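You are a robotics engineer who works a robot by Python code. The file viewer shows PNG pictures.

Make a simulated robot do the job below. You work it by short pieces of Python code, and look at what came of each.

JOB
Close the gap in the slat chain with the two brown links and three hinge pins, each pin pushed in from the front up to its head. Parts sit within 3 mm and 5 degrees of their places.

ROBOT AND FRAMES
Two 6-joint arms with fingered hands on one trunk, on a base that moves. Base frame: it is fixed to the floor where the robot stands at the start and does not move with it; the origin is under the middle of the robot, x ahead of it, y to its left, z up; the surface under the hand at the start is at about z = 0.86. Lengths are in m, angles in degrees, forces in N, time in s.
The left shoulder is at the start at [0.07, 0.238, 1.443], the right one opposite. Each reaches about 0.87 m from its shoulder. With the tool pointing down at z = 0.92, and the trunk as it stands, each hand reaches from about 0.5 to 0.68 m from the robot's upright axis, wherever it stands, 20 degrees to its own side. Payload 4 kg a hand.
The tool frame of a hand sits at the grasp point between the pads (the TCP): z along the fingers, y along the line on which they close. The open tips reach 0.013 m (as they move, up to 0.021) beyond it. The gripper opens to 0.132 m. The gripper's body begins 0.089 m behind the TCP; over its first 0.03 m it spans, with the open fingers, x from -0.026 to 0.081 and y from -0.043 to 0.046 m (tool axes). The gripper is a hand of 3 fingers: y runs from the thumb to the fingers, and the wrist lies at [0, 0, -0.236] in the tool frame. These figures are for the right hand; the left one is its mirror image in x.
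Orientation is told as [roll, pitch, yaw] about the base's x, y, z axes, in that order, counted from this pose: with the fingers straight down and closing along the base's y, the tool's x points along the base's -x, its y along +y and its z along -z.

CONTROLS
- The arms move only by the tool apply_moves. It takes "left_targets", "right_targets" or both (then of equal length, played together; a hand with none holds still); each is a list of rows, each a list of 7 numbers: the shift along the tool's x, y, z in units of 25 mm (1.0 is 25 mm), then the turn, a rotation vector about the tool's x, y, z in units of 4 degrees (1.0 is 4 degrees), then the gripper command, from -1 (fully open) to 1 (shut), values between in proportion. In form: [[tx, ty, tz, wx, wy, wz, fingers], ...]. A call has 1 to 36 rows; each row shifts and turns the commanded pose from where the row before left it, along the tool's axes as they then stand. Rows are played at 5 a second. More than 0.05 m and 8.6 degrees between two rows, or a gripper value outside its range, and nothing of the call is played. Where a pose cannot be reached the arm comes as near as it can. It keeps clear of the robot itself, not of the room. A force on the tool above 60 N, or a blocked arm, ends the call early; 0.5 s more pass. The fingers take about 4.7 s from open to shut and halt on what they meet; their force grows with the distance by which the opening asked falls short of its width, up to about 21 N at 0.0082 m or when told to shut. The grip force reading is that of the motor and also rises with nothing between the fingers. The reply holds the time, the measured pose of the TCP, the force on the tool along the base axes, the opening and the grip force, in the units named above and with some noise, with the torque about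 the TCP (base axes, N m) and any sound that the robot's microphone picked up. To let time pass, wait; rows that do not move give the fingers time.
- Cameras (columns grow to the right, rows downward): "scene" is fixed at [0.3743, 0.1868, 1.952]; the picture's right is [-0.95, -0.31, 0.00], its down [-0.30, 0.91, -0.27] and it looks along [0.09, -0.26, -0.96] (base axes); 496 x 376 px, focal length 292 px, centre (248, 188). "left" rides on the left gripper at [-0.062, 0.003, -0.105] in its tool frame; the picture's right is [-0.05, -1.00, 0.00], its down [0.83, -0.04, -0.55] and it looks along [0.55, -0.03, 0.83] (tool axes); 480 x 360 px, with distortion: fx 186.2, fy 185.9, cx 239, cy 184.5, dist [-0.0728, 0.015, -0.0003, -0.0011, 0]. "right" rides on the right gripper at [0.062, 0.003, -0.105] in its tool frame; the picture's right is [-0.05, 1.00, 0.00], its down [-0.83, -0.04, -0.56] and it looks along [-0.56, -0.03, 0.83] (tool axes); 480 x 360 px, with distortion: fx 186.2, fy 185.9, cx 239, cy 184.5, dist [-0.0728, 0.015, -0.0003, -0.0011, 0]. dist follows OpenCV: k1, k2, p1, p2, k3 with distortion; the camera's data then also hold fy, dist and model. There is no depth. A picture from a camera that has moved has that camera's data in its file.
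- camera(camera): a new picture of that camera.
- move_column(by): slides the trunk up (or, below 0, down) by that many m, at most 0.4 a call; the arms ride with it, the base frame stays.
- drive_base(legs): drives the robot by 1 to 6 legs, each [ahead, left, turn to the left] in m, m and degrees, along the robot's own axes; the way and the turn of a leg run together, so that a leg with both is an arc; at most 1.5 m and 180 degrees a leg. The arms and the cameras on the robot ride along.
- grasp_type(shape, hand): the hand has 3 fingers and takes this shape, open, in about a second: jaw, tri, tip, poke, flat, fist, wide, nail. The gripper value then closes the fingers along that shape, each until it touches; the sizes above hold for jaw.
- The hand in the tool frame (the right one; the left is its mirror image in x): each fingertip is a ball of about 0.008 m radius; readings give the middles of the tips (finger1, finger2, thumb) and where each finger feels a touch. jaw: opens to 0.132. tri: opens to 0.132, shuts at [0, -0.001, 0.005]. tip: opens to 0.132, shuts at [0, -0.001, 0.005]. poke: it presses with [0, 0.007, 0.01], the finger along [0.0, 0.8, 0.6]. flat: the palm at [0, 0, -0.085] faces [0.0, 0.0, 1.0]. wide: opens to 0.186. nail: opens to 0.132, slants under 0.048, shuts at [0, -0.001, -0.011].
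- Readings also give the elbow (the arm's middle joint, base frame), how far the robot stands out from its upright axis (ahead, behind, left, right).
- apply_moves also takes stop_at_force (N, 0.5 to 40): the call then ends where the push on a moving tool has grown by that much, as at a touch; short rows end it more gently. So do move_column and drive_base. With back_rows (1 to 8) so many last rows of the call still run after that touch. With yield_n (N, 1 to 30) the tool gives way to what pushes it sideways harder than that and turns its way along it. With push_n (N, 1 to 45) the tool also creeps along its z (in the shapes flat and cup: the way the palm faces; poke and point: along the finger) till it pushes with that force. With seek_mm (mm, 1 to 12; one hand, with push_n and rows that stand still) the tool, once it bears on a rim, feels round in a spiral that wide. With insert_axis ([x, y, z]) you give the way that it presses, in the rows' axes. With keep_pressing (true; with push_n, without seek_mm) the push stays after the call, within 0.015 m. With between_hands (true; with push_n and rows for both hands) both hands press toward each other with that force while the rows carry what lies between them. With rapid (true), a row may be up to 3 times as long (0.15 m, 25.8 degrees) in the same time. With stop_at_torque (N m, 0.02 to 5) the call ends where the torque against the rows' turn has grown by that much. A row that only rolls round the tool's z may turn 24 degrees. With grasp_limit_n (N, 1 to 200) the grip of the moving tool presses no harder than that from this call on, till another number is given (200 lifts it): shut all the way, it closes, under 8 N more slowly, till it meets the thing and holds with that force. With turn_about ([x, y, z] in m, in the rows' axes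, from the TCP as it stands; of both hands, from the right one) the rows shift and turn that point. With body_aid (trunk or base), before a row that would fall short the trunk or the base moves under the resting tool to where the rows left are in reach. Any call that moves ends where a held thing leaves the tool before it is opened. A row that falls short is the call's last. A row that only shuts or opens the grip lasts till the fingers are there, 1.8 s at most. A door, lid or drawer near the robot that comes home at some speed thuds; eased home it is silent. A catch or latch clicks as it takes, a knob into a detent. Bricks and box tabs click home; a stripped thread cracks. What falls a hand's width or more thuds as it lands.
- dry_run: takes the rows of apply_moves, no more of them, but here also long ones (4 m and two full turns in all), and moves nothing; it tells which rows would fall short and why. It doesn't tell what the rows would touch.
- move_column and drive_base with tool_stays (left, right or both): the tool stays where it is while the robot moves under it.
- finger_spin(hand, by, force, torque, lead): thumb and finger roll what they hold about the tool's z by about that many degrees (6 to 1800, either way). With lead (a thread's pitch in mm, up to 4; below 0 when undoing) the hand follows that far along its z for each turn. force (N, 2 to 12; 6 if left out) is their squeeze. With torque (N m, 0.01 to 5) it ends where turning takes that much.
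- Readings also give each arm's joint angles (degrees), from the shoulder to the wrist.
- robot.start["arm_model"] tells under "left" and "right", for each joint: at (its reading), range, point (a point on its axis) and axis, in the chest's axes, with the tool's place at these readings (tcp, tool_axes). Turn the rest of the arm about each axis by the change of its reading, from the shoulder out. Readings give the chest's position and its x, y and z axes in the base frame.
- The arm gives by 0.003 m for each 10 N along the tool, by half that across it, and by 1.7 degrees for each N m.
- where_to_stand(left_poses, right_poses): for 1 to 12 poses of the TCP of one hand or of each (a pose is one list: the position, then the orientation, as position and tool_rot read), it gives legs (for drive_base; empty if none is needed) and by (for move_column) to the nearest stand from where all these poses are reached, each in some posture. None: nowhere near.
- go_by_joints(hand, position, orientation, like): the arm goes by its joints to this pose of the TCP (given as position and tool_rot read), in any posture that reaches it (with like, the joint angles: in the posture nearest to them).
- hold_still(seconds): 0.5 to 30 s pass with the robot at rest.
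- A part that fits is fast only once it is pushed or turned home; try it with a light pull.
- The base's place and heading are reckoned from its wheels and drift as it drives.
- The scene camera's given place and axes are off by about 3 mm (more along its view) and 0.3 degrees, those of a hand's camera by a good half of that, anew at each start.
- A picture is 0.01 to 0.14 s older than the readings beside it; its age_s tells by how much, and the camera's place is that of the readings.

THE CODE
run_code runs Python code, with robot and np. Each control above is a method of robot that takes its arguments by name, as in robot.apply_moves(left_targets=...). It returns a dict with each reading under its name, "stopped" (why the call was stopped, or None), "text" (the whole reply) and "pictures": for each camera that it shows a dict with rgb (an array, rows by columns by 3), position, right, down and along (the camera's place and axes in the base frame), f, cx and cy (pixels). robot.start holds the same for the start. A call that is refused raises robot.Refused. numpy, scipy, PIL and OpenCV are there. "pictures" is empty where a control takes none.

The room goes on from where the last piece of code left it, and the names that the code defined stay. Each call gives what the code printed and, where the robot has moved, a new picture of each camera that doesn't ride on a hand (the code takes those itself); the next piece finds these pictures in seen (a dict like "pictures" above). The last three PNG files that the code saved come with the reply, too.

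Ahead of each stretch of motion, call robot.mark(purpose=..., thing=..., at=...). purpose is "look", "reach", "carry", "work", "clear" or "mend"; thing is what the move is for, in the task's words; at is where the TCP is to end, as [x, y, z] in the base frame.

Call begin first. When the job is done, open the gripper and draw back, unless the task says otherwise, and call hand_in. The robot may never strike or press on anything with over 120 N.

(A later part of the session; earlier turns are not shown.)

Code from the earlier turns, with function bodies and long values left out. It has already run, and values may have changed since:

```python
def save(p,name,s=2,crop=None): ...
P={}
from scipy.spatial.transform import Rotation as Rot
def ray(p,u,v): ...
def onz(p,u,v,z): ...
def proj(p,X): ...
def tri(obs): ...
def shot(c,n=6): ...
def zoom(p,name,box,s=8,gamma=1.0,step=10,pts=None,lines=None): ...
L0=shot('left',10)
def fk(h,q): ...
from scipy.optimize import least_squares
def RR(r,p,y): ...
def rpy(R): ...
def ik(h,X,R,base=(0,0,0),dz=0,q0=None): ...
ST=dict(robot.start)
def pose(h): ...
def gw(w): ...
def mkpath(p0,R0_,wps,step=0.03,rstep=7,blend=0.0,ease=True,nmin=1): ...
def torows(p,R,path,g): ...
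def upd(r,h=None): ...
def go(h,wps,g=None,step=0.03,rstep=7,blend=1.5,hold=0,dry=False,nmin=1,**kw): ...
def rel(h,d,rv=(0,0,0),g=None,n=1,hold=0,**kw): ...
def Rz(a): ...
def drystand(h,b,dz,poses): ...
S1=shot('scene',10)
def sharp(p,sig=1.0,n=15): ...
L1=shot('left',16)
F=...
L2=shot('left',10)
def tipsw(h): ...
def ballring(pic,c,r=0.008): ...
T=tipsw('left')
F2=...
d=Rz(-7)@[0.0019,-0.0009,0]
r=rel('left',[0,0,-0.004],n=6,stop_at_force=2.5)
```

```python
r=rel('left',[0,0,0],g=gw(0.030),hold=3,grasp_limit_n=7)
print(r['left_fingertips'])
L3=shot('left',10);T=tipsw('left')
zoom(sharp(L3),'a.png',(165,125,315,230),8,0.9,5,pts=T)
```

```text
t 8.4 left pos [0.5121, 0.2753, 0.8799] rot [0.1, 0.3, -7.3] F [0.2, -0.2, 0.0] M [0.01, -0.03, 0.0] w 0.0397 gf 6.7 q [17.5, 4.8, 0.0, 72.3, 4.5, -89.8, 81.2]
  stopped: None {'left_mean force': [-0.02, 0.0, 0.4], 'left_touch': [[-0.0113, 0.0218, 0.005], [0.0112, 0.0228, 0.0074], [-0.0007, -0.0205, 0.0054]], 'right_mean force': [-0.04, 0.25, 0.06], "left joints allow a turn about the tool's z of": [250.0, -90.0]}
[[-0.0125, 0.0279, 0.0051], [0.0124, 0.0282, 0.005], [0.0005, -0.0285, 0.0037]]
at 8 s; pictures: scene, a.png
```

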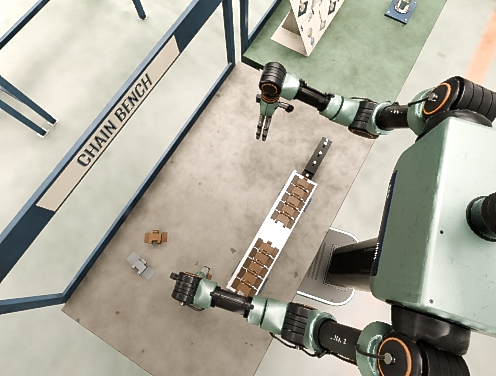

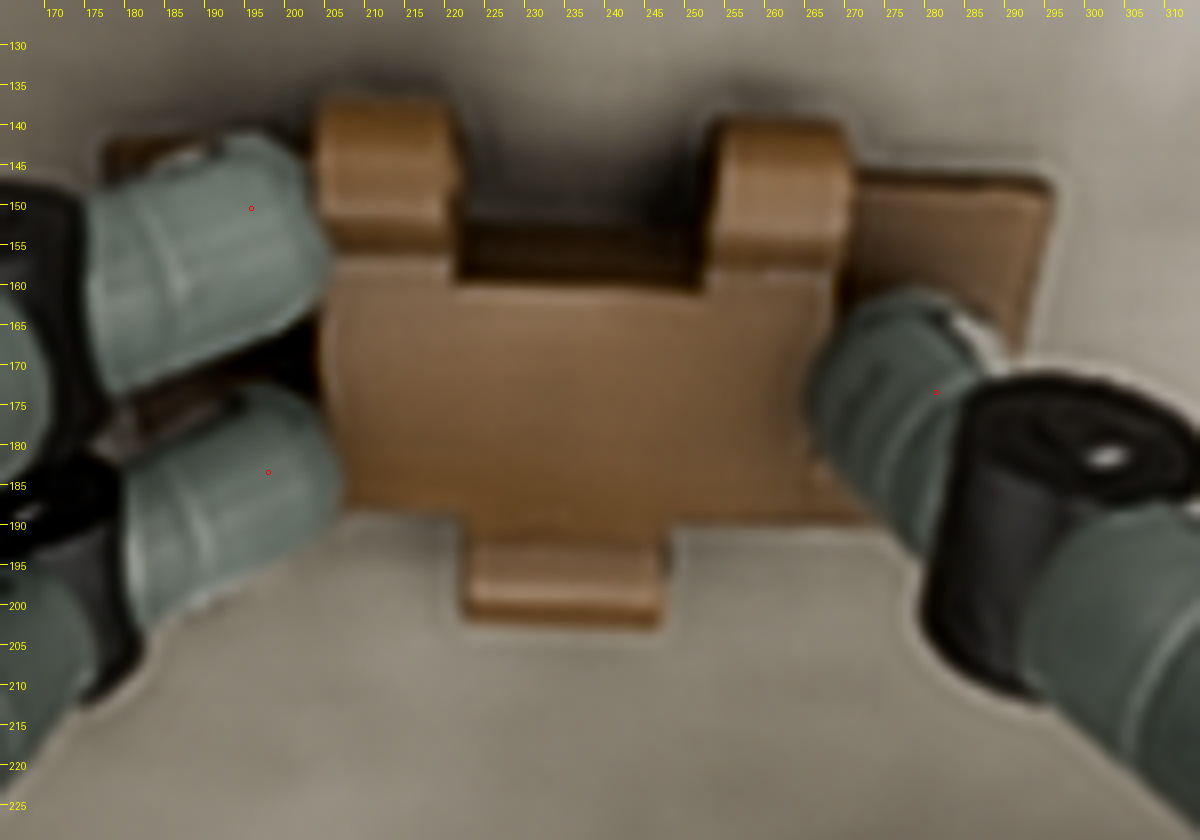

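```python
def sample(h,n=4):
    rs=[robot.hold_still(seconds=0.5) for i in range(n)]
    ST.update({k:v for k,v in rs[-1].items() if k!='pictures'})
    for k in ['position','tool_rot','fingertips']:
        ST[h+'_'+k]=np.mean([r[h+'_'+k] for r in rs],0)
    print([r[h+'_position'] for r in rs]);print(ST[h+'_fingertips'])
    for r in rs: print(r.get(h+'_touch'),r.get(h+'_mean force'))
sample('left',3)
F3={'slat a':(177,144),'slat d':(296.3,148.5),'notch L':(221.3,160),'notch R':(252.5,161),'neck R':(248.5,190.3),'neck L':(222,188.8)}
for k,c in F3.items():
    print(k,onz(L3,*c,0.863 if 'slat' in k else 0.8745)@Rz(-7))
print(L3['position'],L2['position'])
```

```text
[[0.5121, 0.2753, 0.8799], [0.5121, 0.2753, 0.8799], [0.5121, 0.2753, 0.8799]]
[[-0.0125  0.0279  0.0051]
 [ 0.0124  0.0282  0.005 ]
 [ 0.0005 -0.0285  0.0037]]
[[-0.0103, 0.0218, 0.0055], [0.0116, 0.0241, 0.0077], [0.0008, -0.0212, 0.0052]] [0.02, -0.47, 0.62]
[[-0.0102, 0.0217, 0.005], [0.0118, 0.0228, 0.0062], [-0.0005, -0.0209, 0.0051]] [0.52, 0.09, 0.23]
[[-0.0111, 0.0215, 0.0055], [0.0112, 0.0228, 0.0075], [0.0005, -0.0211, 0.0046]] [-0.2, 0.13, 0.32]
slat a [0.4865 0.3789 0.863 ]
slat d [0.487  0.2965 0.863 ]
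notch L [0.4813 0.3476 0.8745]
notch R [0.4815 0.3273 0.8745]
neck R [0.458  0.3281 0.8745]
neck L [0.4584 0.3472 0.8745]
[0.5731 0.2706 0.9834] [0.5702 0.2715 0.9873]
at 10 s; pictures: scene
```

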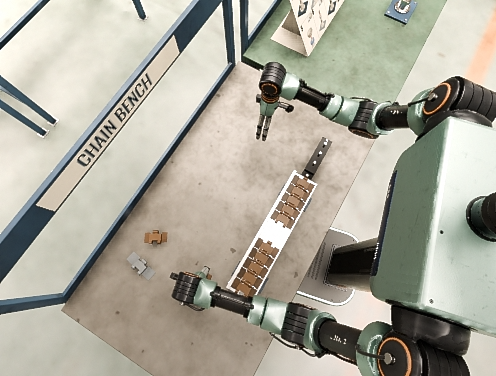

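```python
def camR(p): return np.array([p['right'],p['down'],p['along']]).T
smp=[(L0,[0.6048,0.1347,1.0987],[0,.1,-.1]),(L1,[0.5119,0.2774,0.9493],[.1,0,-6.8]),(L2,[0.5079,0.2767,0.8825],[.1,.3,-7.3]),(L3,[0.5121,0.2753,0.8799],[.1,.3,-7.3]),(L3,[0.5106,0.2748,0.8784],[.1,.3,-7.3])]
OFF={'left':np.mean([RR(*e).T@(c['position']-p) for c,p,e in smp],0),'right':np.array([0.062,0.003,-0.105])}
MNT={'left':Rot.from_matrix([RR(*e).T@camR(c) for c,p,e in smp]).mean().as_matrix()}
MNT['right']=Rot.from_matrix(RR(0,0,0).T@camR(P['right'])).as_matrix()
print(OFF,MNT,[np.degrees(Rot.from_matrix(RR(*e).T@camR(c)@MNT['left'].T).as_rotvec()) for c,p,e in smp])
OFF['left']=np.array([-0.062,0.003,-0.105])
def ppose(h,c):
    R=Rot.from_matrix(camR(c)@MNT[h].T).as_matrix();return np.array(c['position'])-R@OFF[h],R
def pose(h): return ppose(h,robot.camera(camera=h)['pictures'][h])
def show(h):
    p,R=pose(h);print('   campose',h,p,rpy(R).round(2))
for c,p,e in smp: print(ppose('left',c)[0]-p)
robot.mark(purpose='carry',thing='first brown link',at=[0.33,0.055,0.955])
p,R=pose('left')
r=go('left',[(p+[0,0,0.03],R),([0.50,0.275,1.0],RR(0,0,-25))],step=0.015);show('left')
L4=shot('left',6);zoom(sharp(L4),'a.png',(165,125,315,230),8,0.9,5)
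for b in [(0,-0.095,-24),(0.02,-0.1,-25),(0.03,-0.12,-25),(0.04,-0.14,-25),(0.04,-0.12,-28)]:
  for dz in [0]:
    print(b,drystand('left',b,dz,[([0.45,0.0,1.0],RR(0,0,-70)),([0.335,0.06,1.0],RR(0,0,-102)),([0.325,0.015,1.0],RR(0,0,-102)),([0.325,0.015,0.95],RR(0,0,-102))]).split('\n')[0],ik('left',[0.325,0.015,1.0],RR(0,0,-102),b,dz))
    print('   B',drystand('left',b,dz,[([0.66,0.15,0.96],RR(0,0,-50)),([0.73,0.15,0.93],RR(0,0,-72)),([0.73,0.15,0.878],RR(0,0,-72))]).split('\n')[0],ik('left',[0.73,0.15,0.878],RR(0,0,-72),b,dz))
print([onz(S1,*uv,0.864) for uv in [(144.5,232),(167,231.5),(166.5,241.5),(143.5,242.3)]])
```

```text
{'left': array([-0.062 ,  0.0035, -0.1049]), 'right': array([ 0.062,  0.003, -0.105])} {'left': array([[-0.0519,  0.8308,  0.5541],
       [-0.9987, -0.0431, -0.0289],
       [-0.0001, -0.5549,  0.8319]]), 'right': array([[-0.0532, -0.8309, -0.5538],
       [ 0.9986, -0.0446, -0.029 ],
       [-0.0006, -0.5546,  0.8321]])} [array([-0.026 ,  0.0667,  0.016 ]), array([ 0.039 ,  0.1922, -0.0318]), array([-0.0275, -0.0927, -0.0068]), array([ 0.0073, -0.0831,  0.0113]), array([ 0.0073, -0.0831,  0.0113])]
[0.001  0.0011 0.0012]
[ 0.0001  0.0002 -0.0008]
[ 0.0001 -0.      0.    ]
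[-0.0012  0.0004 -0.0013]
[0.0003 0.0009 0.0002]
t 12.5 left pos [0.499, 0.2736, 0.9999] rot [0.1, -0.4, -24.8] F [0.2, -0.4, -0.1] M [0.0, 0.02, -0.03] w 0.0397 gf 7.1 q [17.0, 6.7, 0.0, 95.0, 7.1, -111.5, 65.8]
  stopped: None {'left_touch': [[-0.0116, 0.0217, 0.0052], [0.0103, 0.0214, 0.006], [0.0001, -0.0211, 0.0041]], "left joints allow a turn about the tool's z of": [230.0, -100.0]}
   campose left [0.499  0.2737 1.0001] [ -0.01  -0.32 -24.78]
(0, -0.095, -24) every row is in reach (array([ -27.,   -4.,    0.,  140.,   -4., -113.,    9.]), 0.0, array([0.042, 0.124, 1.143]))
   B left hand would fall short: row 3 (row 3: the arm is stretched; short by 0.046 m and 0.0 degrees; the last pose is in reach with the trunk moved by -0.05 m; with body_aid the robot looks for a place from which the rows are in reach) (array([ 50.,  25.,   0.,  11.,  17., -61.,  15.]), 13.2, array([0.437, 0.122, 1.279]))
(0.02, -0.1, -25) every row is in reach (array([ -33.,   -4.,    0.,  143.,   -4., -110.,    9.]), 0.0, array([0.04 , 0.128, 1.156]))
   B left hand would fall short: row 3 (row 3: the arm is stretched; short by 0.006 m and 0.0 degrees; the last pose is in reach with the trunk moved by -0.15 m; with body_aid the robot looks for a place from which the rows are in reach) (array([ 49.,  27.,   0.,  11.,  19., -64.,  14.]), 0.6, array([0.458, 0.119, 1.277]))
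(0.03, -0.12, -25) left hand would fall short: row 2, 3 (row 2: joint 3 at its end (1 is at the shoulder); short by 0.005 m and 1.0 degrees; another posture of the arm reaches the last pose; with body_aid the robot looks for a place from which the rows are in reach) (array([ -36.,    5.,    0.,  144.,    4., -109.,   17.]), 3.3, array([0.058, 0.163, 1.165]))
   B every row is in reach (array([ 40.,  29.,   0.,  25.,  23., -71.,  15.]), 0.0, array([0.443, 0.124, 1.245]))
(0.04, -0.14, -25) left hand would fall short: row 2, 3 (row 2: joint 3 at its end (1 is at the shoulder); short by 0.016 m and 4.0 degrees; another posture of the arm reaches the last pose; with body_aid the robot looks for a place from which the rows are in reach) (array([ -39.,   16.,    0.,  144.,   14., -106.,   27.]), 10.3, array([0.089, 0.201, 1.183]))
   B every row is in reach (array([ 35.,  31.,   0.,  32.,  27., -73.,  15.]), 0.0, array([0.438, 0.123, 1.233]))
(0.04, -0.12, -28) left hand would fall short: row 2, 3 (row 2: joint 3 at its end (1 is at the shoulder); short by 0.023 m and 5.0 degrees; another posture of the arm reaches the last pose; with body_aid the robot looks for a place from which the rows are in reach) (array([ -39.,   10.,    0.,  144.,    9., -107.,   25.]), 12.6, array([0.086, 0.192, 1.177]))
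   B every row is in reach (array([ 28.,  34.,   0.,  40.,  30., -75.,  20.]), 0.0, array([0.432, 0.145, 1.221]))
[array([0.7841, 0.1735, 0.864 ]), array([0.7053, 0.1456, 0.864 ]), array([0.6928, 0.1802, 0.864 ]), array([0.7722, 0.2095, 0.864 ])]
at 13 s; pictures: scene, a.png
```

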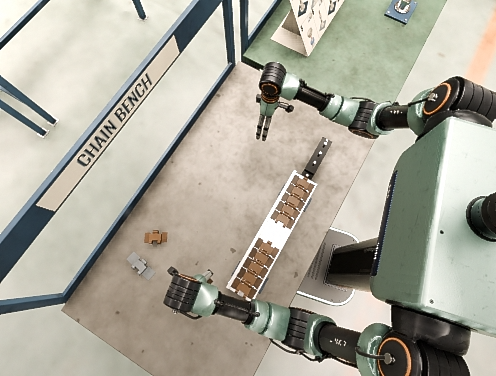

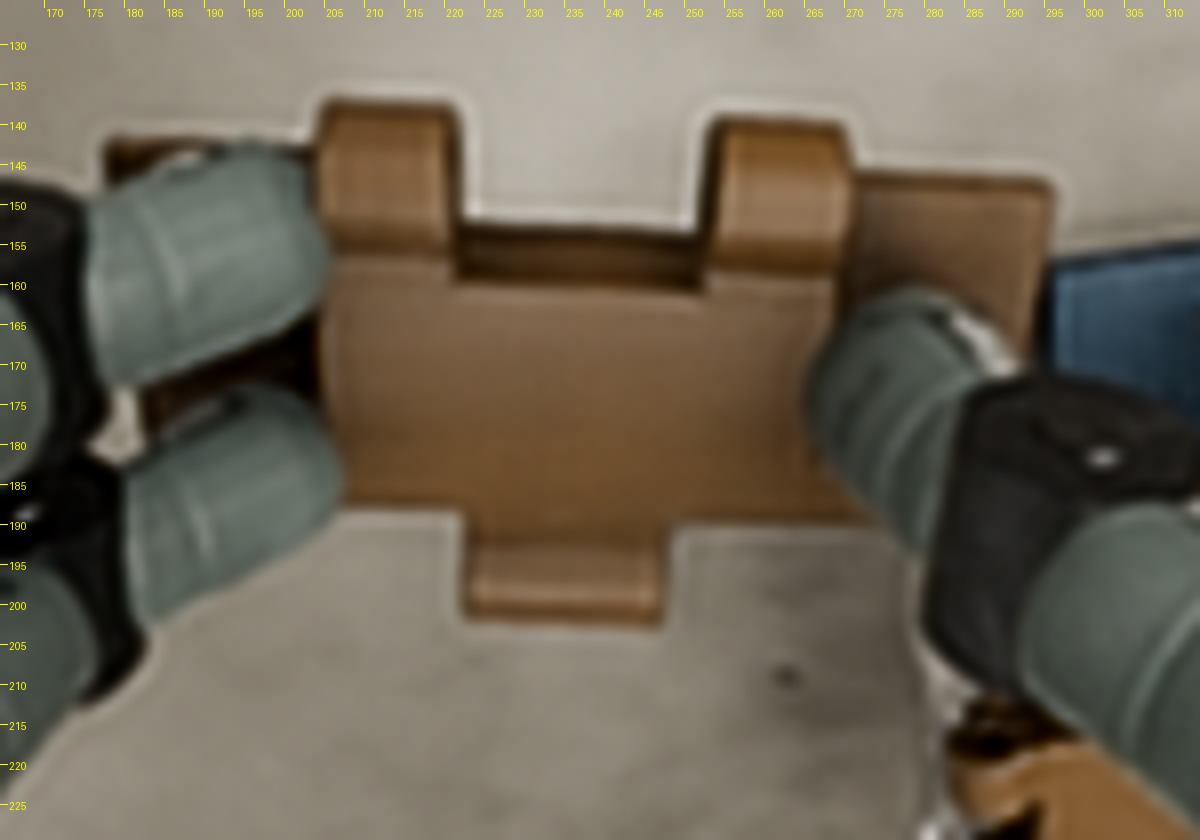

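```python
res=[]
for bx in [-0.03,0,0.03]:
  for by in [-0.12,-0.15,-0.18,-0.21]:
    for bh in [-18,-14,-10,-5,0]:
        b=(bx,by,bh)
        a1=ik('left',[0.335,0.06,1.0],RR(0,0,78),b,0.02,q0=[-15,-5,0,125,-5,-105,160]);a2=ik('left',[0.335,0.06,0.952],RR(0,0,78),b,0.02,q0=[-15,-5,0,125,-5,-105,160])
        if a1[1]<0.05 and a2[1]<0.05 and max(a1[0][6],a2[0][6])<170:
            bb=ik('left',[0.738,0.177,0.878],RR(0,0,-71),b,-0.2)
            print(b,a1[0],a2[0],'B',bb[:2],drystand('left',b,0.02,[([0.45,0.06,1.0],RR(0,0,30)),([0.335,0.06,1.0],RR(0,0,78)),([0.335,0.06,0.95],RR(0,0,78))]).split('\n')[0][:90])
```

```text
(-0.03, -0.12, 0) [  -7.  -17.    0.  119.  -18. -110.  159.] [  -9.  -15.    0.  112.  -15. -102.  163.] B (array([ 73.,   5.,   0.,  11.,   1., -72.,  14.]), 44.9) left hand would fall short: row 1, 2, 3 (row 1: the arm would meet the robot's body; short
(-0.03, -0.15, 0) [  -7.   -9.    0.  119.   -9. -112.  163.] [  -9.   -7.    0.  112.   -7. -104.  165.] B (array([ 73.,   7.,   0.,  11.,   2., -72.,  12.]), 46.8) every row is in reach
(-0.03, -0.18, 0) [  -7.    0.    0.  120.    0. -113.  168.] [  -9.    0.    0.  113.    0. -104.  168.] B (array([ 73.,   9.,   0.,  11.,   3., -71.,  10.]), 49.5) every row is in reach
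(0, -0.12, -5) [ -15.  -11.    0.  127.  -12. -111.  166.] [ -17.   -9.    0.  120.   -9. -102.  168.] B (array([ 73.,  11.,   0.,  11.,   3., -80.,  14.]), 15.2) left hand would fall short: row 2 (row 2: the arm would meet the robot's body; short by 0.
(0, -0.12, 0) [ -13.  -20.    0.  124.  -21. -109.  156.] [ -15.  -16.    0.  116.  -16. -101.  161.] B (array([ 73.,   5.,   0.,  11.,   1., -77.,  14.]), 26.9) left hand would fall short: row 1, 2, 3 (row 1: the arm would meet the robot's body; short
(0, -0.15, 0) [ -12.  -10.    0.  124.  -10. -112.  162.] [ -14.   -8.    0.  117.   -8. -103.  164.] B (array([ 73.,   7.,   0.,  11.,   2., -76.,  12.]), 28.9) every row is in reach
(0, -0.18, 0) [ -12.    0.    0.  125.    0. -113.  168.] [ -14.    0.    0.  117.    0. -104.  168.] B (array([ 73.,  10.,   0.,  11.,   3., -76.,   9.]), 31.6) every row is in reach
(0.03, -0.12, -5) [ -22.  -14.    0.  131.  -14. -109.  163.] [ -23.  -11.    0.  124.  -11. -100.  167.] B (array([ 66.,  11.,   0.,  23.,   4., -90.,  14.]), 0.0) left hand would fall short: row 2, 3 (row 2: the arm would meet the robot's body; short by
(0.03, -0.15, 0) [ -18.  -11.    0.  129.  -12. -111.  160.] [ -20.   -9.    0.  122.   -9. -102.  163.] B (array([ 73.,   8.,   0.,  11.,   2., -81.,  11.]), 11.3) left hand would fall short: row 2 (row 2: the arm would meet the robot's body; short by 0.
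(0.03, -0.18, 0) [ -18.    1.    0.  129.    1. -112.  168.] [ -20.    0.    0.  122.    0. -103.  168.] B (array([ 73.,  10.,   0.,  11.,   3., -80.,   9.]), 14.1) every row is in reach
at 13 s; pictures: scene
```

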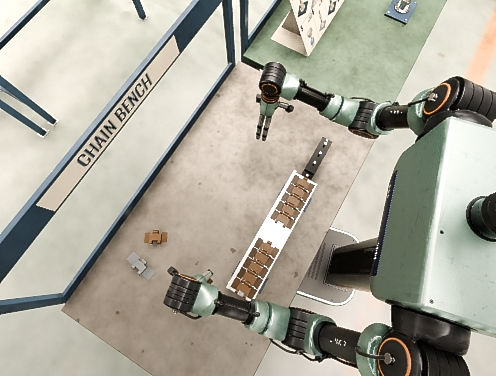

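```python
LK=dict(sa=0.0178,sb=0.0412,st=0.004,ba=0.0117,bb=0.021,bt=0.0155,ko=0.0102,ki=0.0094,kr=0.0065,kz=0.009,h=0.01905)
def linkwire(c,yaw,Rm=None):
    # c: centre of the slat's underside; yaw: direction of the double knuckles
    k=LK;R=Rz(yaw) if Rm is None else Rm;W=[]
    for s in (1,-1):
        W.append([[k['sa'],s*k['bb'],k['st']],[k['sa'],s*k['sb'],k['st']],[-k['sa'],s*k['sb'],k['st']],[-k['sa'],s*k['bb'],k['st']]])
        W.append([[k['h'],s*k['bb'],k['bt']],[-k['ba'],s*k['bb'],k['bt']],[-k['ba'],s*k['ki'],k['bt']],[-k['h'],s*k['ki'],k['bt']]])
        for a,b in [(k['h'],k['bb']),(k['h'],k['ko']),(-k['h'],k['ki'])]:
            W.append([[a+np.sign(a)*k['kr']*np.sin(t),s*b,k['kz']+k['kr']*np.cos(t)] for t in np.linspace(0,np.pi,9)])
    W.append([[k['h'],k['ko'],k['bt']],[k['ba'],k['ko'],k['bt']],[k['ba'],-k['ko'],k['bt']],[k['h'],-k['ko'],k['bt']]])
    return [np.array(w)@R.T+c for w in W]
cA=Rz(-7)@[0.4695,0.3365,0.859]
zoom(sharp(L2),'a.png',(165,125,315,210),8,0.9,5,lines=linkwire(cA,-7))
save(L4,'l.png',2.5)
print('wall top corner',tri([(L0,170.7,213.3),(L1,268.5,255)]))
print('left end hole',tri([(L0,193.5,227.7),(L1,301.5,273)]))
zoom(sharp(L4),'b.png',(250,190,480,340),5.5,0.8,10)
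```

```text
wall top corner (array([0.4233, 0.2554, 0.9475]), [array([-0.2,  0.3]), array([ 0.3, -0.6])])
left end hole (array([0.3808, 0.2175, 0.9425]), [array([-0.3,  0.4]), array([ 0.3, -0.9])])
at 13 s; pictures: a.png, l.png, b.png
```

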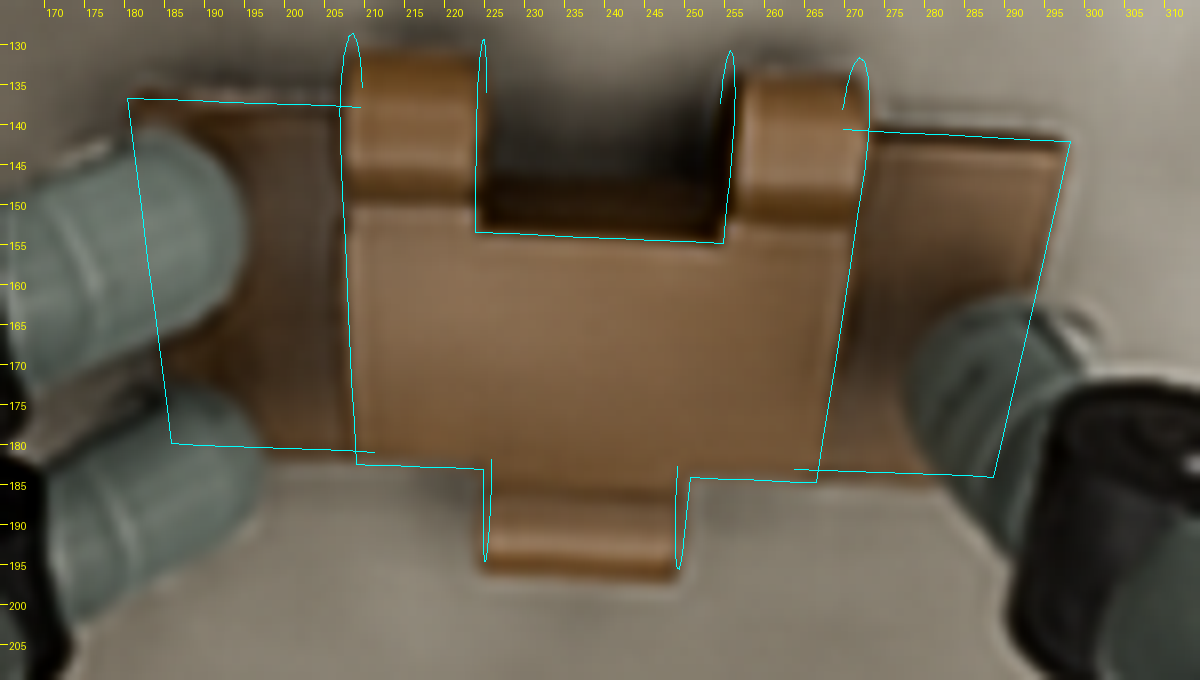

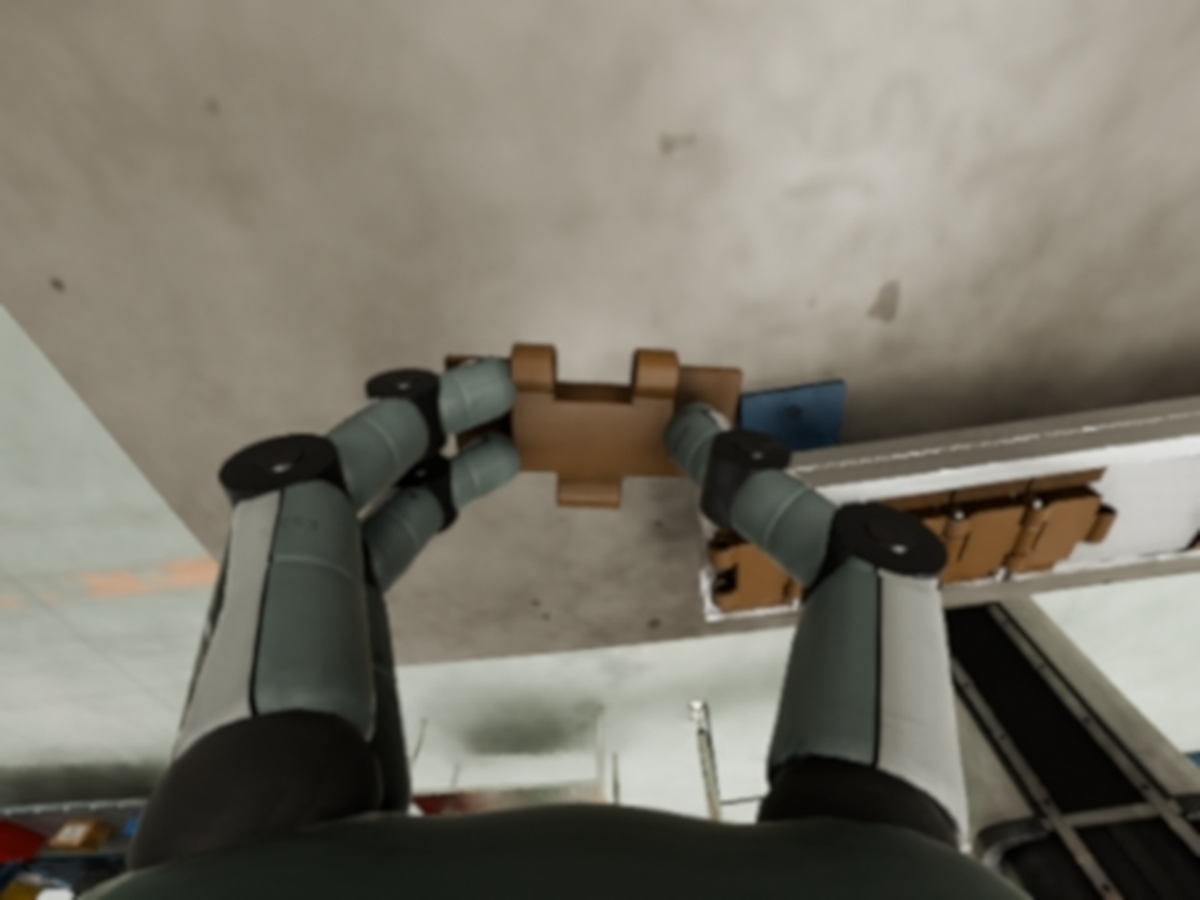

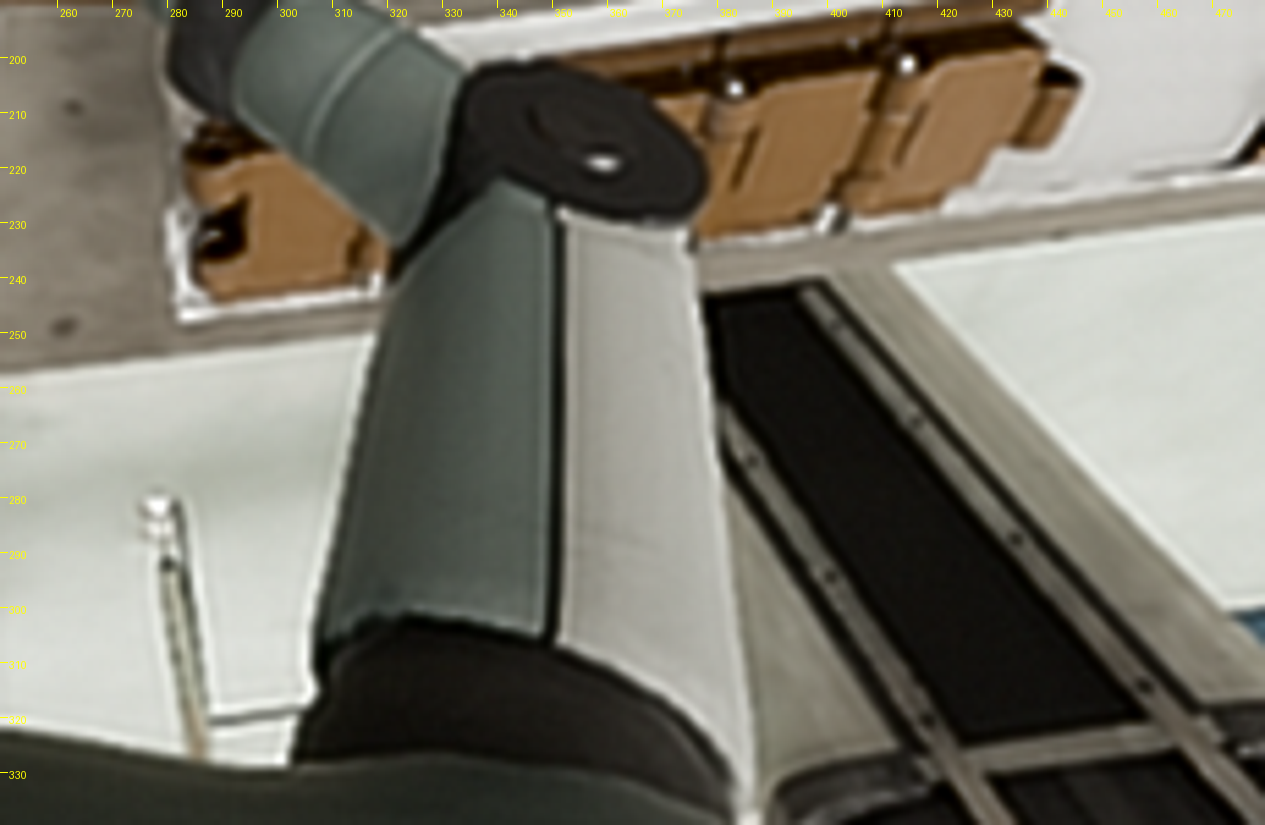

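```python
LK.update(kz=0.0105,sa=0.0183)
print(tri([(L0,246.5,238.3),(L4,414.5,201)]),tri([(L0,229,234.7),(L4,383.3,205.5)]))
robot.mark(purpose='carry',thing='first brown link',at=[0.33,0.055,0.951])
r=upd(robot.drive_base(legs=[[-0.005,-0.165,0]]));print(r['robot x, y, heading'])
p,R=pose('left')
go('left',[([0.41,0.075,0.992],RR(0,0,28)),([0.33,0.05,0.985],RR(0,0,78))],dry=True)
L5=shot('left',10);save(L5,'l.png',2.5)
```

```text
(array([0.3598, 0.1075, 0.9456]), [array([ 0. , -0.2]), array([0.1, 0.2])]) (array([0.3686, 0.1444, 0.9457]), [array([-0. ,  0.1]), array([-0.1, -0.2])])
t 14.4 left pos [0.494, 0.1096, 1.0005] rot [0.1, -0.3, -24.7] F [-0.4, 0.2, -0.7] M [0.0, 0.0, -0.02] w 0.0397 gf 7.4 q [17.0, 6.7, 0.0, 95.0, 7.1, -111.5, 65.9]
t 14.4 right pos [0.4653, -0.5122, 0.9862] rot [0.1, 0.1, 0.1] F [0.0, 0.0, 0.0] M [0.03, 0.01, -0.02] w 0.1317 gf 0.1 q [11.4, 20.7, 0.0, 96.7, 21.4, -107.6, -87.5]
  stopped: None {'left_touch': [[-0.0111, 0.022, 0.005], [0.0118, 0.0218, 0.0065], [0.0, -0.0208, 0.0053]]}
[-0.0001, -0.1646, 0.1]
17 every row is in reach
left fingertips at the last pose, as now bent (base frame): [[0.305, 0.068, 0.979], [0.3, 0.045, 0.979], [0.357, 0.045, 0.98]]
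at 14 s; pictures: scene, l.png
```

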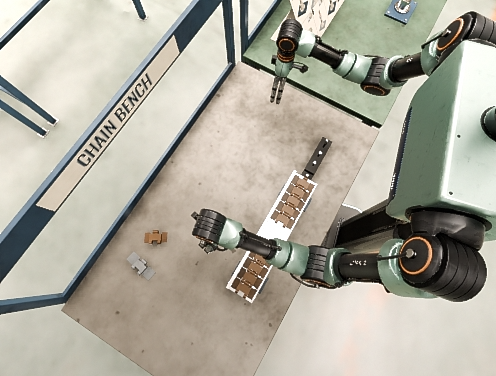

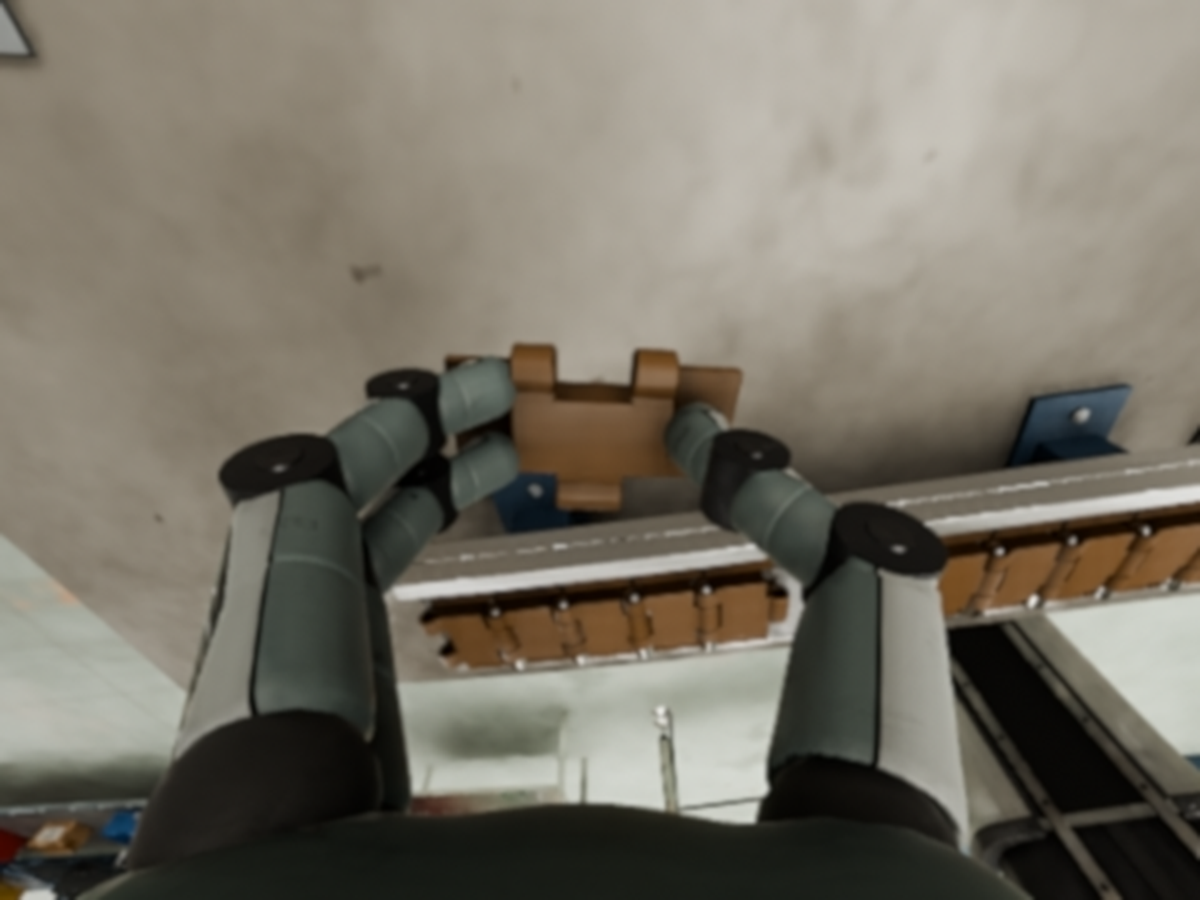

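```python
r=go('left',[([0.41,0.08,0.993],RR(0,0,28)),([0.3235,0.059,0.988],RR(0,0,77.5))],rstep=7.5);show('left')
L6=shot('left',12);save(L6,'l.png',2.5)
zoom(sharp(L6),'a.png',(150,20,330,230),5.5,0.9,10)
```

```text
t 18.0 left pos [0.3232, 0.0607, 0.9874] rot [0.0, -0.1, 77.3] F [-0.1, -0.4, -0.6] M [0.04, 0.0, -0.04] w 0.0393 gf 6.9 q [-13.2, -5.5, 0.0, 127.0, -5.8, -113.4, 163.8]
  stopped: None {'left_touch': [[-0.0093, 0.0206, 0.0066], [0.0125, 0.0225, 0.0065], [-0.0001, -0.0223, 0.0046]], "left joints allow a turn about the tool's z of": [330.0, 0.0]}
   campose left [0.3228 0.06   0.9874] [ 0.    0.03 77.48]
at 18 s; pictures: scene, l.png, a.png
```

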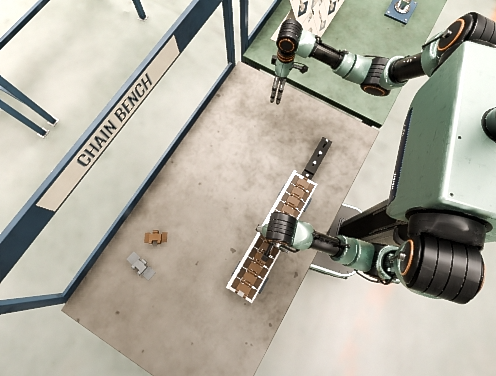

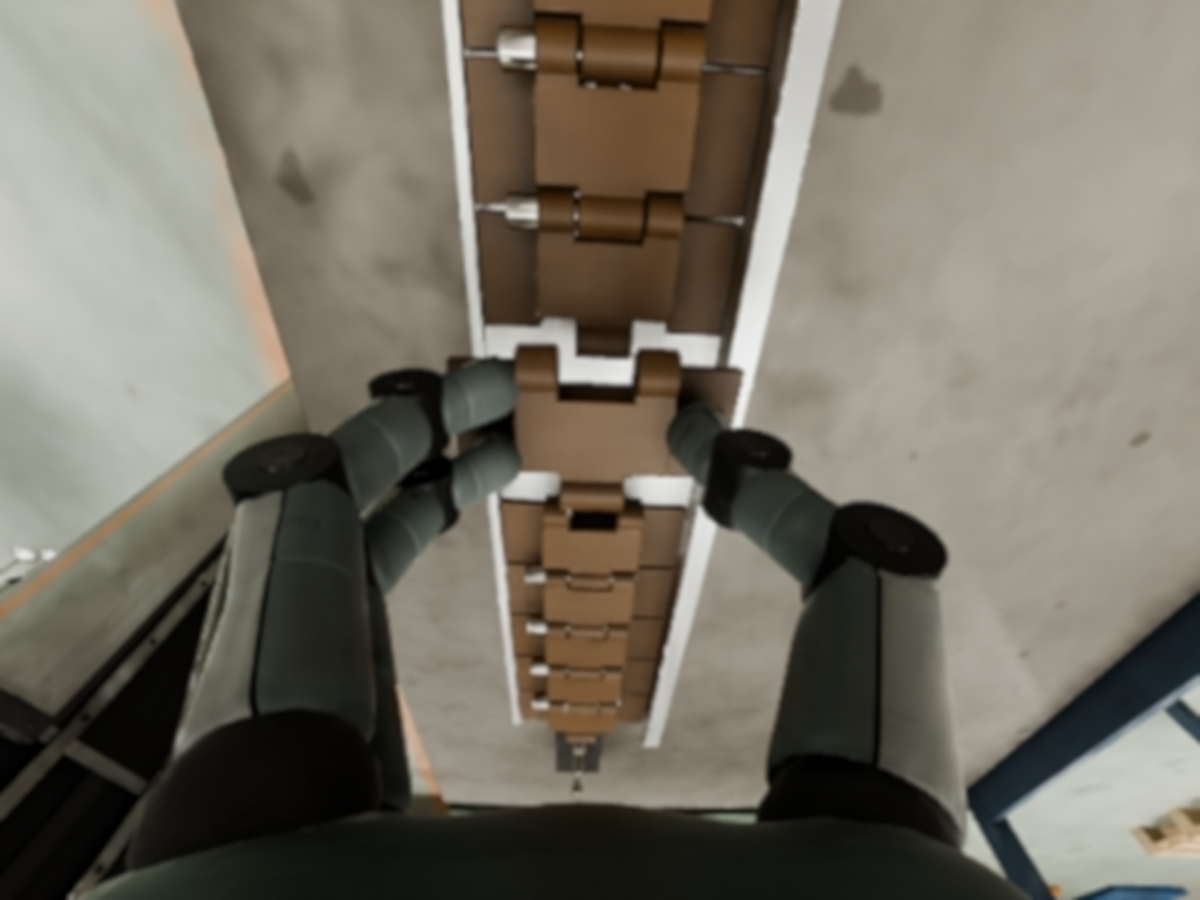

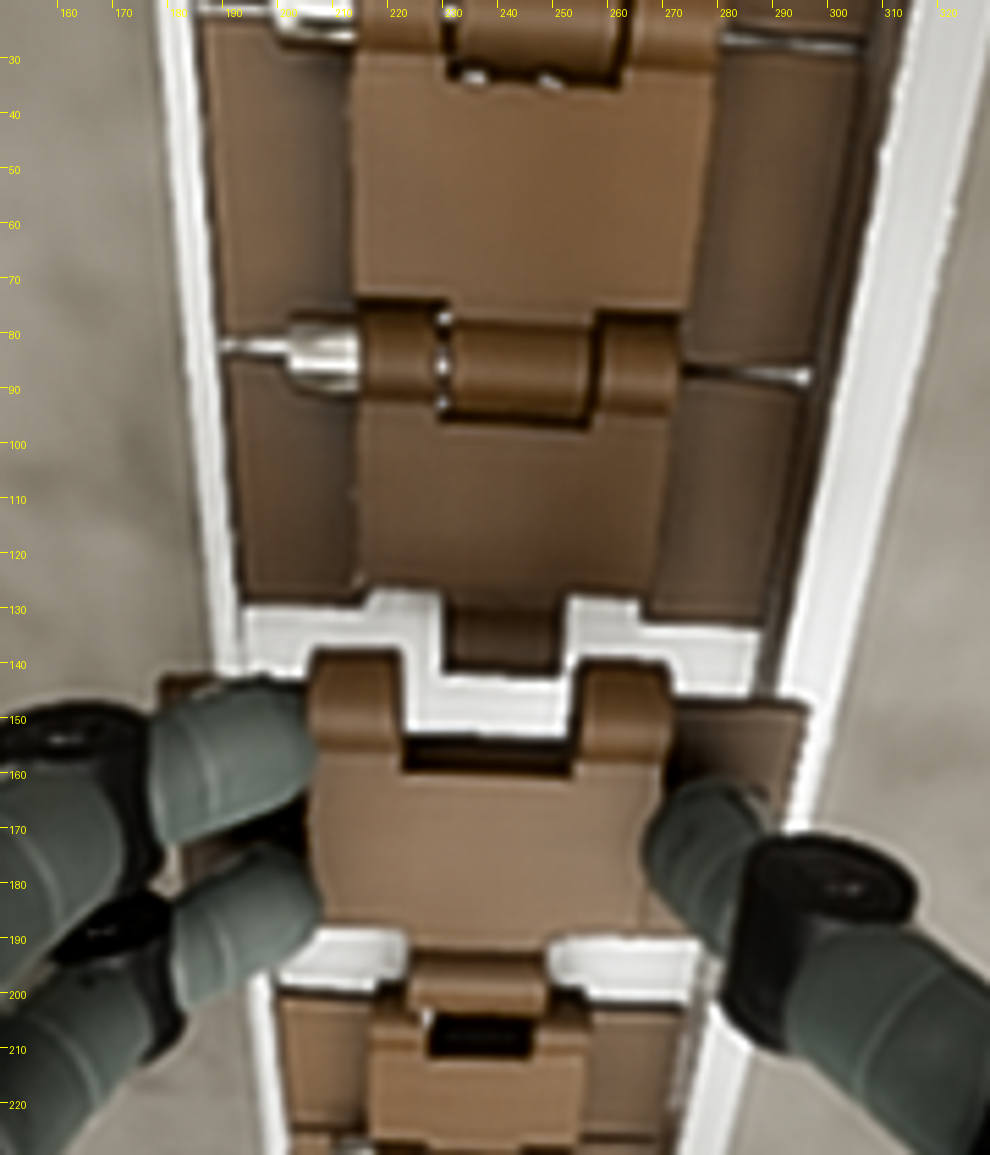

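```python
def fitpose(obs,x0,fixz=None,full=False):
    def T(x):
        R=Rz(x[3])
        if full: R=R@Rot.from_euler('xy',x[4:6],degrees=True).as_matrix()
        return R,np.array([x[0],x[1],x[2] if fixz is None else fixz])
    def f(x):
        R,c=T(x);return np.concatenate([proj(p,R@np.array(m)+c)[0]-uv for p,m,uv in obs])
    s=least_squares(f,list(x0)+([0,0] if full else []),x_scale=[1e-3]*3+[1]*(3 if full else 1))
    return s.x,s.fun.reshape(-1,2).round(1)
k=LK;h=k['h']
def lp(n,s,a0=0):
    return {'slat+':[a0+k['sa'],s*k['sb'],k['st']],'slat-':[a0-k['sa'],s*k['sb'],k['st']],'neck':[a0-k['ba'],s*k['ki'],k['bt']],'notch':[a0+k['ba'],s*k['ko'],k['bt']],'gap':[a0,s*k['sb'],k['st']],'body-':[a0-k['ba'],s*k['bb'],k['bt']]}[n]
obsL=[(L6,lp('slat-',1,h),(193.3,129.6)),(L6,lp('slat-',-1,h),(288.3,133.8)),(L6,lp('neck',1,h),(230,127)),(L6,lp('neck',-1,h),(252.5,128)),(L6,lp('notch',1,h),(229.3,96.8)),(L6,lp('notch',-1,h),(257,98)),(L6,lp('notch',1,3*h),(230.8,34.3)),(L6,lp('notch',-1,3*h),(262.3,35.8)),(L6,lp('gap',1,2*h),(189.5,82.3)),(L6,lp('gap',-1,2*h),(297,88)),(L6,lp('gap',1,4*h),(186,21)),(L6,lp('gap',-1,4*h),(307,28.3))]
obsR=[(L6,lp('notch',1,-5*h),(227.3,211.5)),(L6,lp('notch',-1,-5*h),(246.3,212)),(L6,lp('slat+',1,-5*h),(200,201.3)),(L6,lp('slat+',-1,-5*h),(274,203.5))]
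for o in (obsL,obsL+obsR):
    xC,e=fitpose(o,[0.327,0.076,0.935,78]);print(xC,e.T)
obsH=[(L6,lp('slat+',1),(178.3,144.5)),(L6,lp('slat+',-1),(297,149)),(L6,lp('notch',1),(222.7,160.3)),(L6,lp('notch',-1),(253.7,161.3)),(L6,lp('neck',1),(223.3,188.5)),(L6,lp('neck',-1),(249.8,189.7))]
xH,e=fitpose(obsH,[0.323,0.057,0.968,78]);print(xH,e.T);print(fitpose(obsH,[0.323,0.057,0.968,78],full=True))
obs3=[(L3,lp(n,s),F3[kk]) for n,s,kk in [('slat+',1,'slat a'),('slat+',-1,'slat d'),('notch',1,'notch L'),('notch',-1,'notch R'),('neck',1,'neck L'),('neck',-1,'neck R')]]
print(fitpose(obs3,[0.506,0.277,0.859,-7]),ppose('left',L3)[0])
def chainwire(x,ks): return sum([linkwire(np.array(x[:3])+Rz(x[3])@[(2*i+1)*h,0,0],x[3]) for i in ks],[])
zoom(sharp(L6),'a.png',(170,70,310,215),9,0.8,10,lines=chainwire(xC,[0,1,-3])+linkwire(xH[:3],xH[3]))
```

```text
[ 0.3264  0.0696  0.9285 77.7791] [[ 0.5 -0.6 -0.1  0.8  0.2  0.1 -0.   0.2  0.6 -0.9 -0.3 -0.4]
 [ 0.1  0.3  0.6  0.7 -0.5 -0.2 -0.7 -0.2  0.   0.  -0.2  0.2]]
[ 0.3264  0.0695  0.9285 77.7434] [[ 0.4 -0.7 -0.1  0.8  0.2  0.1 -0.   0.2  0.6 -0.9 -0.3 -0.4  0.1  0.2 -0.3  0.4]
 [ 0.1  0.4  0.6  0.8 -0.5 -0.2 -0.7 -0.2  0.   0.1 -0.2  0.3  0.9  1.1 -1.5 -1. ]]
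[ 0.321   0.0551  0.9658 78.0871] [[ 0.8 -0.4 -0.2 -0.5  0.5 -0.3]
 [-1.3 -1.2  0.3  0.5  1.   0.7]]
(array([ 0.3209,  0.0552,  0.9657, 77.7779,  0.7329, -0.9263]), array([[ 0.5, -1.3],
       [-0.5, -1.2],
       [-0. ,  0.5],
       [-0.3,  0.6],
       [ 0.6,  0.9],
       [-0.3,  0.5]]))
(array([ 0.5064,  0.2779,  0.8579, -6.7493]), array([[ 0.5, -1.2],
       [-0.3, -0.9],
       [-0.2,  0.5],
       [-0.4,  0.7],
       [ 0.5,  0.7],
       [-0.1,  0.1]])) [0.5109 0.2757 0.8786]
at 18 s; pictures: a.png
```

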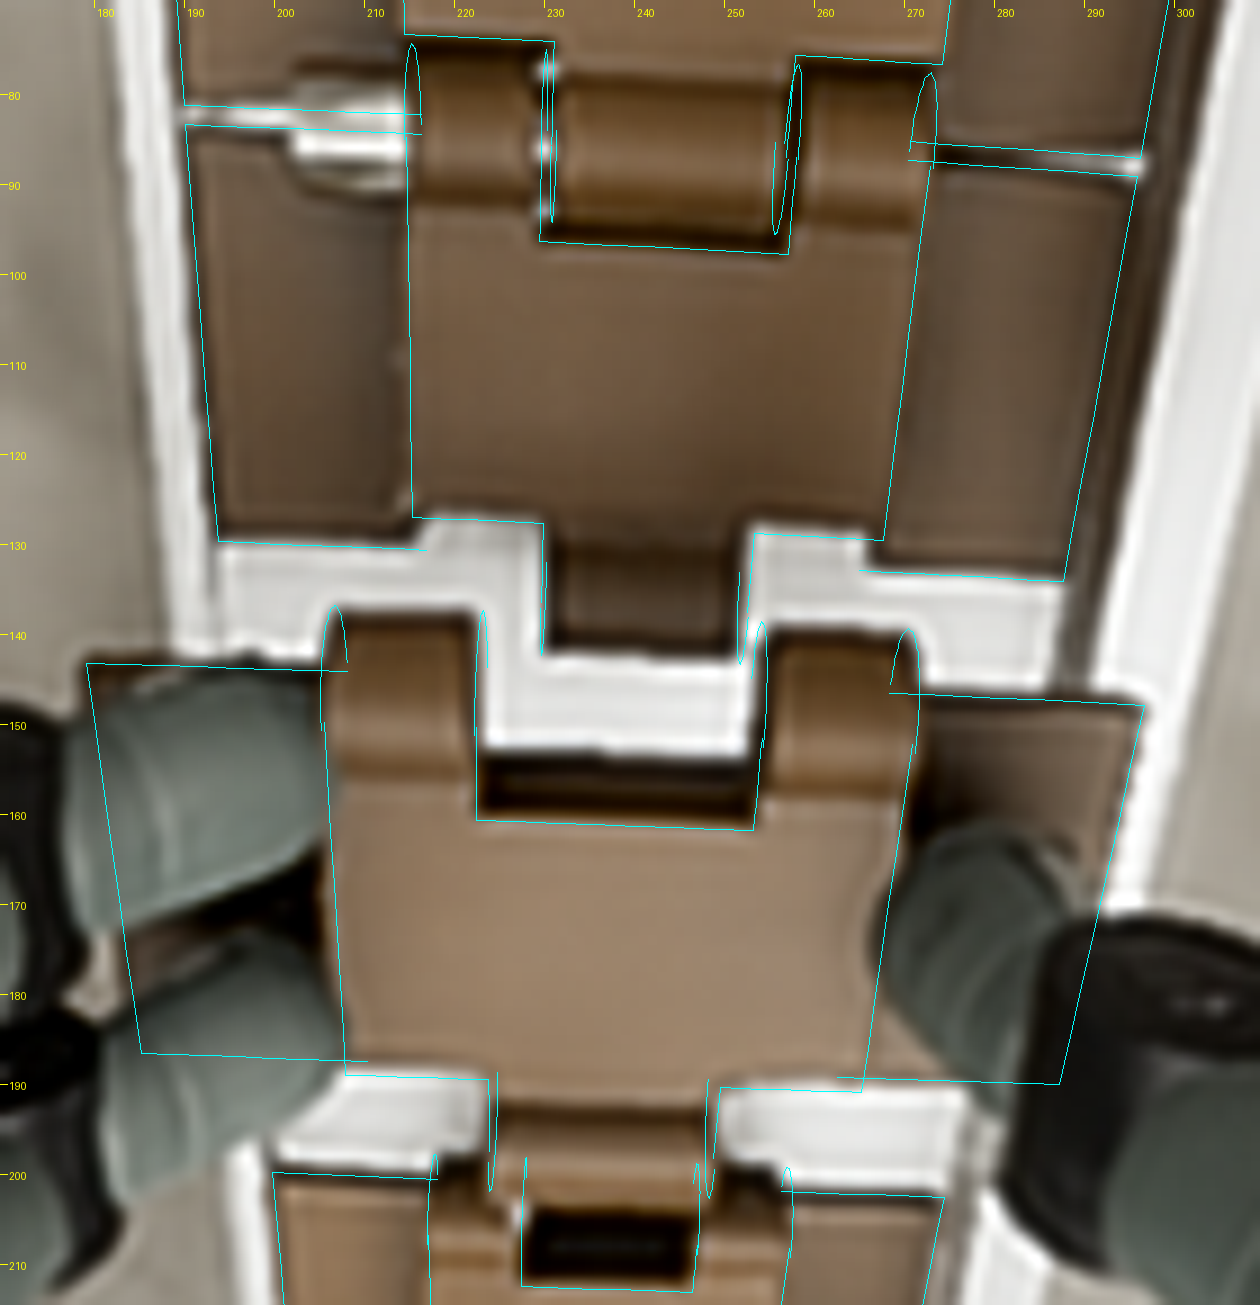

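```python
nm={'slat a':('slat+',1),'slat b':('slat-',1),'slat c':('slat-',-1),'slat d':('slat+',-1),'notch L':('notch',1),'notch R':('notch',-1),'body c':('body-',-1),'neck R':('neck',-1),'neck L':('neck',1)}
OA=[(L0,*nm[kk],0,F[kk][0]) for kk in nm]+[(L1,*nm[kk],0,F[kk][1]) for kk in nm]+[(L2,*nm[kk],0,F2[kk]) for kk in F2]
OC=[(L6,'slat-',1,1,(193.3,129.6)),(L6,'slat-',-1,1,(288,133.8)),(L6,'neck',1,1,(230,127)),(L6,'neck',-1,1,(252.5,128)),(L6,'notch',1,1,(229.3,96.8)),(L6,'notch',-1,1,(257,98)),(L6,'notch',1,3,(230.8,34.3)),(L6,'notch',-1,3,(262.3,35.8)),(L6,'gap',1,2,(189.5,82.3)),(L6,'gap',-1,2,(296.5,88)),(L6,'gap',1,4,(186,21)),(L6,'gap',-1,4,(307,28.3)),(L6,'body-',1,3,(214.4,73.6)),(L6,'body-',-1,3,(273.6,76.8)),(L6,'notch',1,-5,(227.3,211.7)),(L6,'notch',-1,-5,(246.3,212.2)),(L6,'slat+',1,-5,(200,200.7)),(L6,'slat+',-1,-5,(274,203.2))]
OH=[(L6,'slat+',1,0,(178.3,144)),(L6,'slat+',-1,0,(297,148.6)),(L6,'notch',1,0,(222.7,160.3)),(L6,'notch',-1,0,(253.7,161.3)),(L6,'neck',1,0,(223.3,188.5)),(L6,'neck',-1,0,(249.6,189.7))]
keys=['sa','sb','ba','bb','bt','ko','ki']
def res(O,x): return np.concatenate([proj(p,Rz(x[3])@np.array(lp(n,s,i*h))+x[:3])[0]-uv for p,n,s,i,uv in O])
def f(x):
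    LK.update(dict(zip(keys,x[12:])));return np.r_[res(OA,x[:4]),res(OC,x[4:8]),res(OH,x[8:12])]
s=least_squares(f,np.r_[cA,-7,xC,xH,[LK[q] for q in keys]],x_scale=([1e-3]*3+[1])*3+[1e-3]*7);f(s.x)
print(s.x[:12].reshape(3,4),{q:round(LK[q]*1000,2) for q in keys},s.fun.std(),np.abs(s.fun).max())
xC=s.x[4:8];xH=s.x[8:12]
print('held in chain frame',(xH[:3]-xC[:3])@Rz(xC[3]),xH[3]-xC[3])
zoom(sharp(L6),'a.png',(170,70,310,215),9,0.8,10,lines=chainwire(xC,[0,1,-3])+linkwire(xH[:3],xH[3]))
zoom(sharp(L5),'b.png',(150,200,330,280),7,0.7,10,lines=chainwire(xC,[0,2,4]))
```

```text
[[ 0.5062  0.2769  0.8595 -7.0818]
 [ 0.3263  0.0695  0.9292 77.7428]
 [ 0.321   0.0556  0.9678 78.0063]] {'sa': np.float64(17.89), 'sb': np.float64(41.08), 'ba': np.float64(11.66), 'bb': np.float64(21.1), 'bt': np.float64(13.54), 'ko': np.float64(10.25), 'ki': np.float64(9.42)} 0.3286942922758398 0.8438885985897002
held in chain frame [-0.0147  0.0022  0.0386] 0.2634140317085496
at 18 s; pictures: a.png, b.png
```

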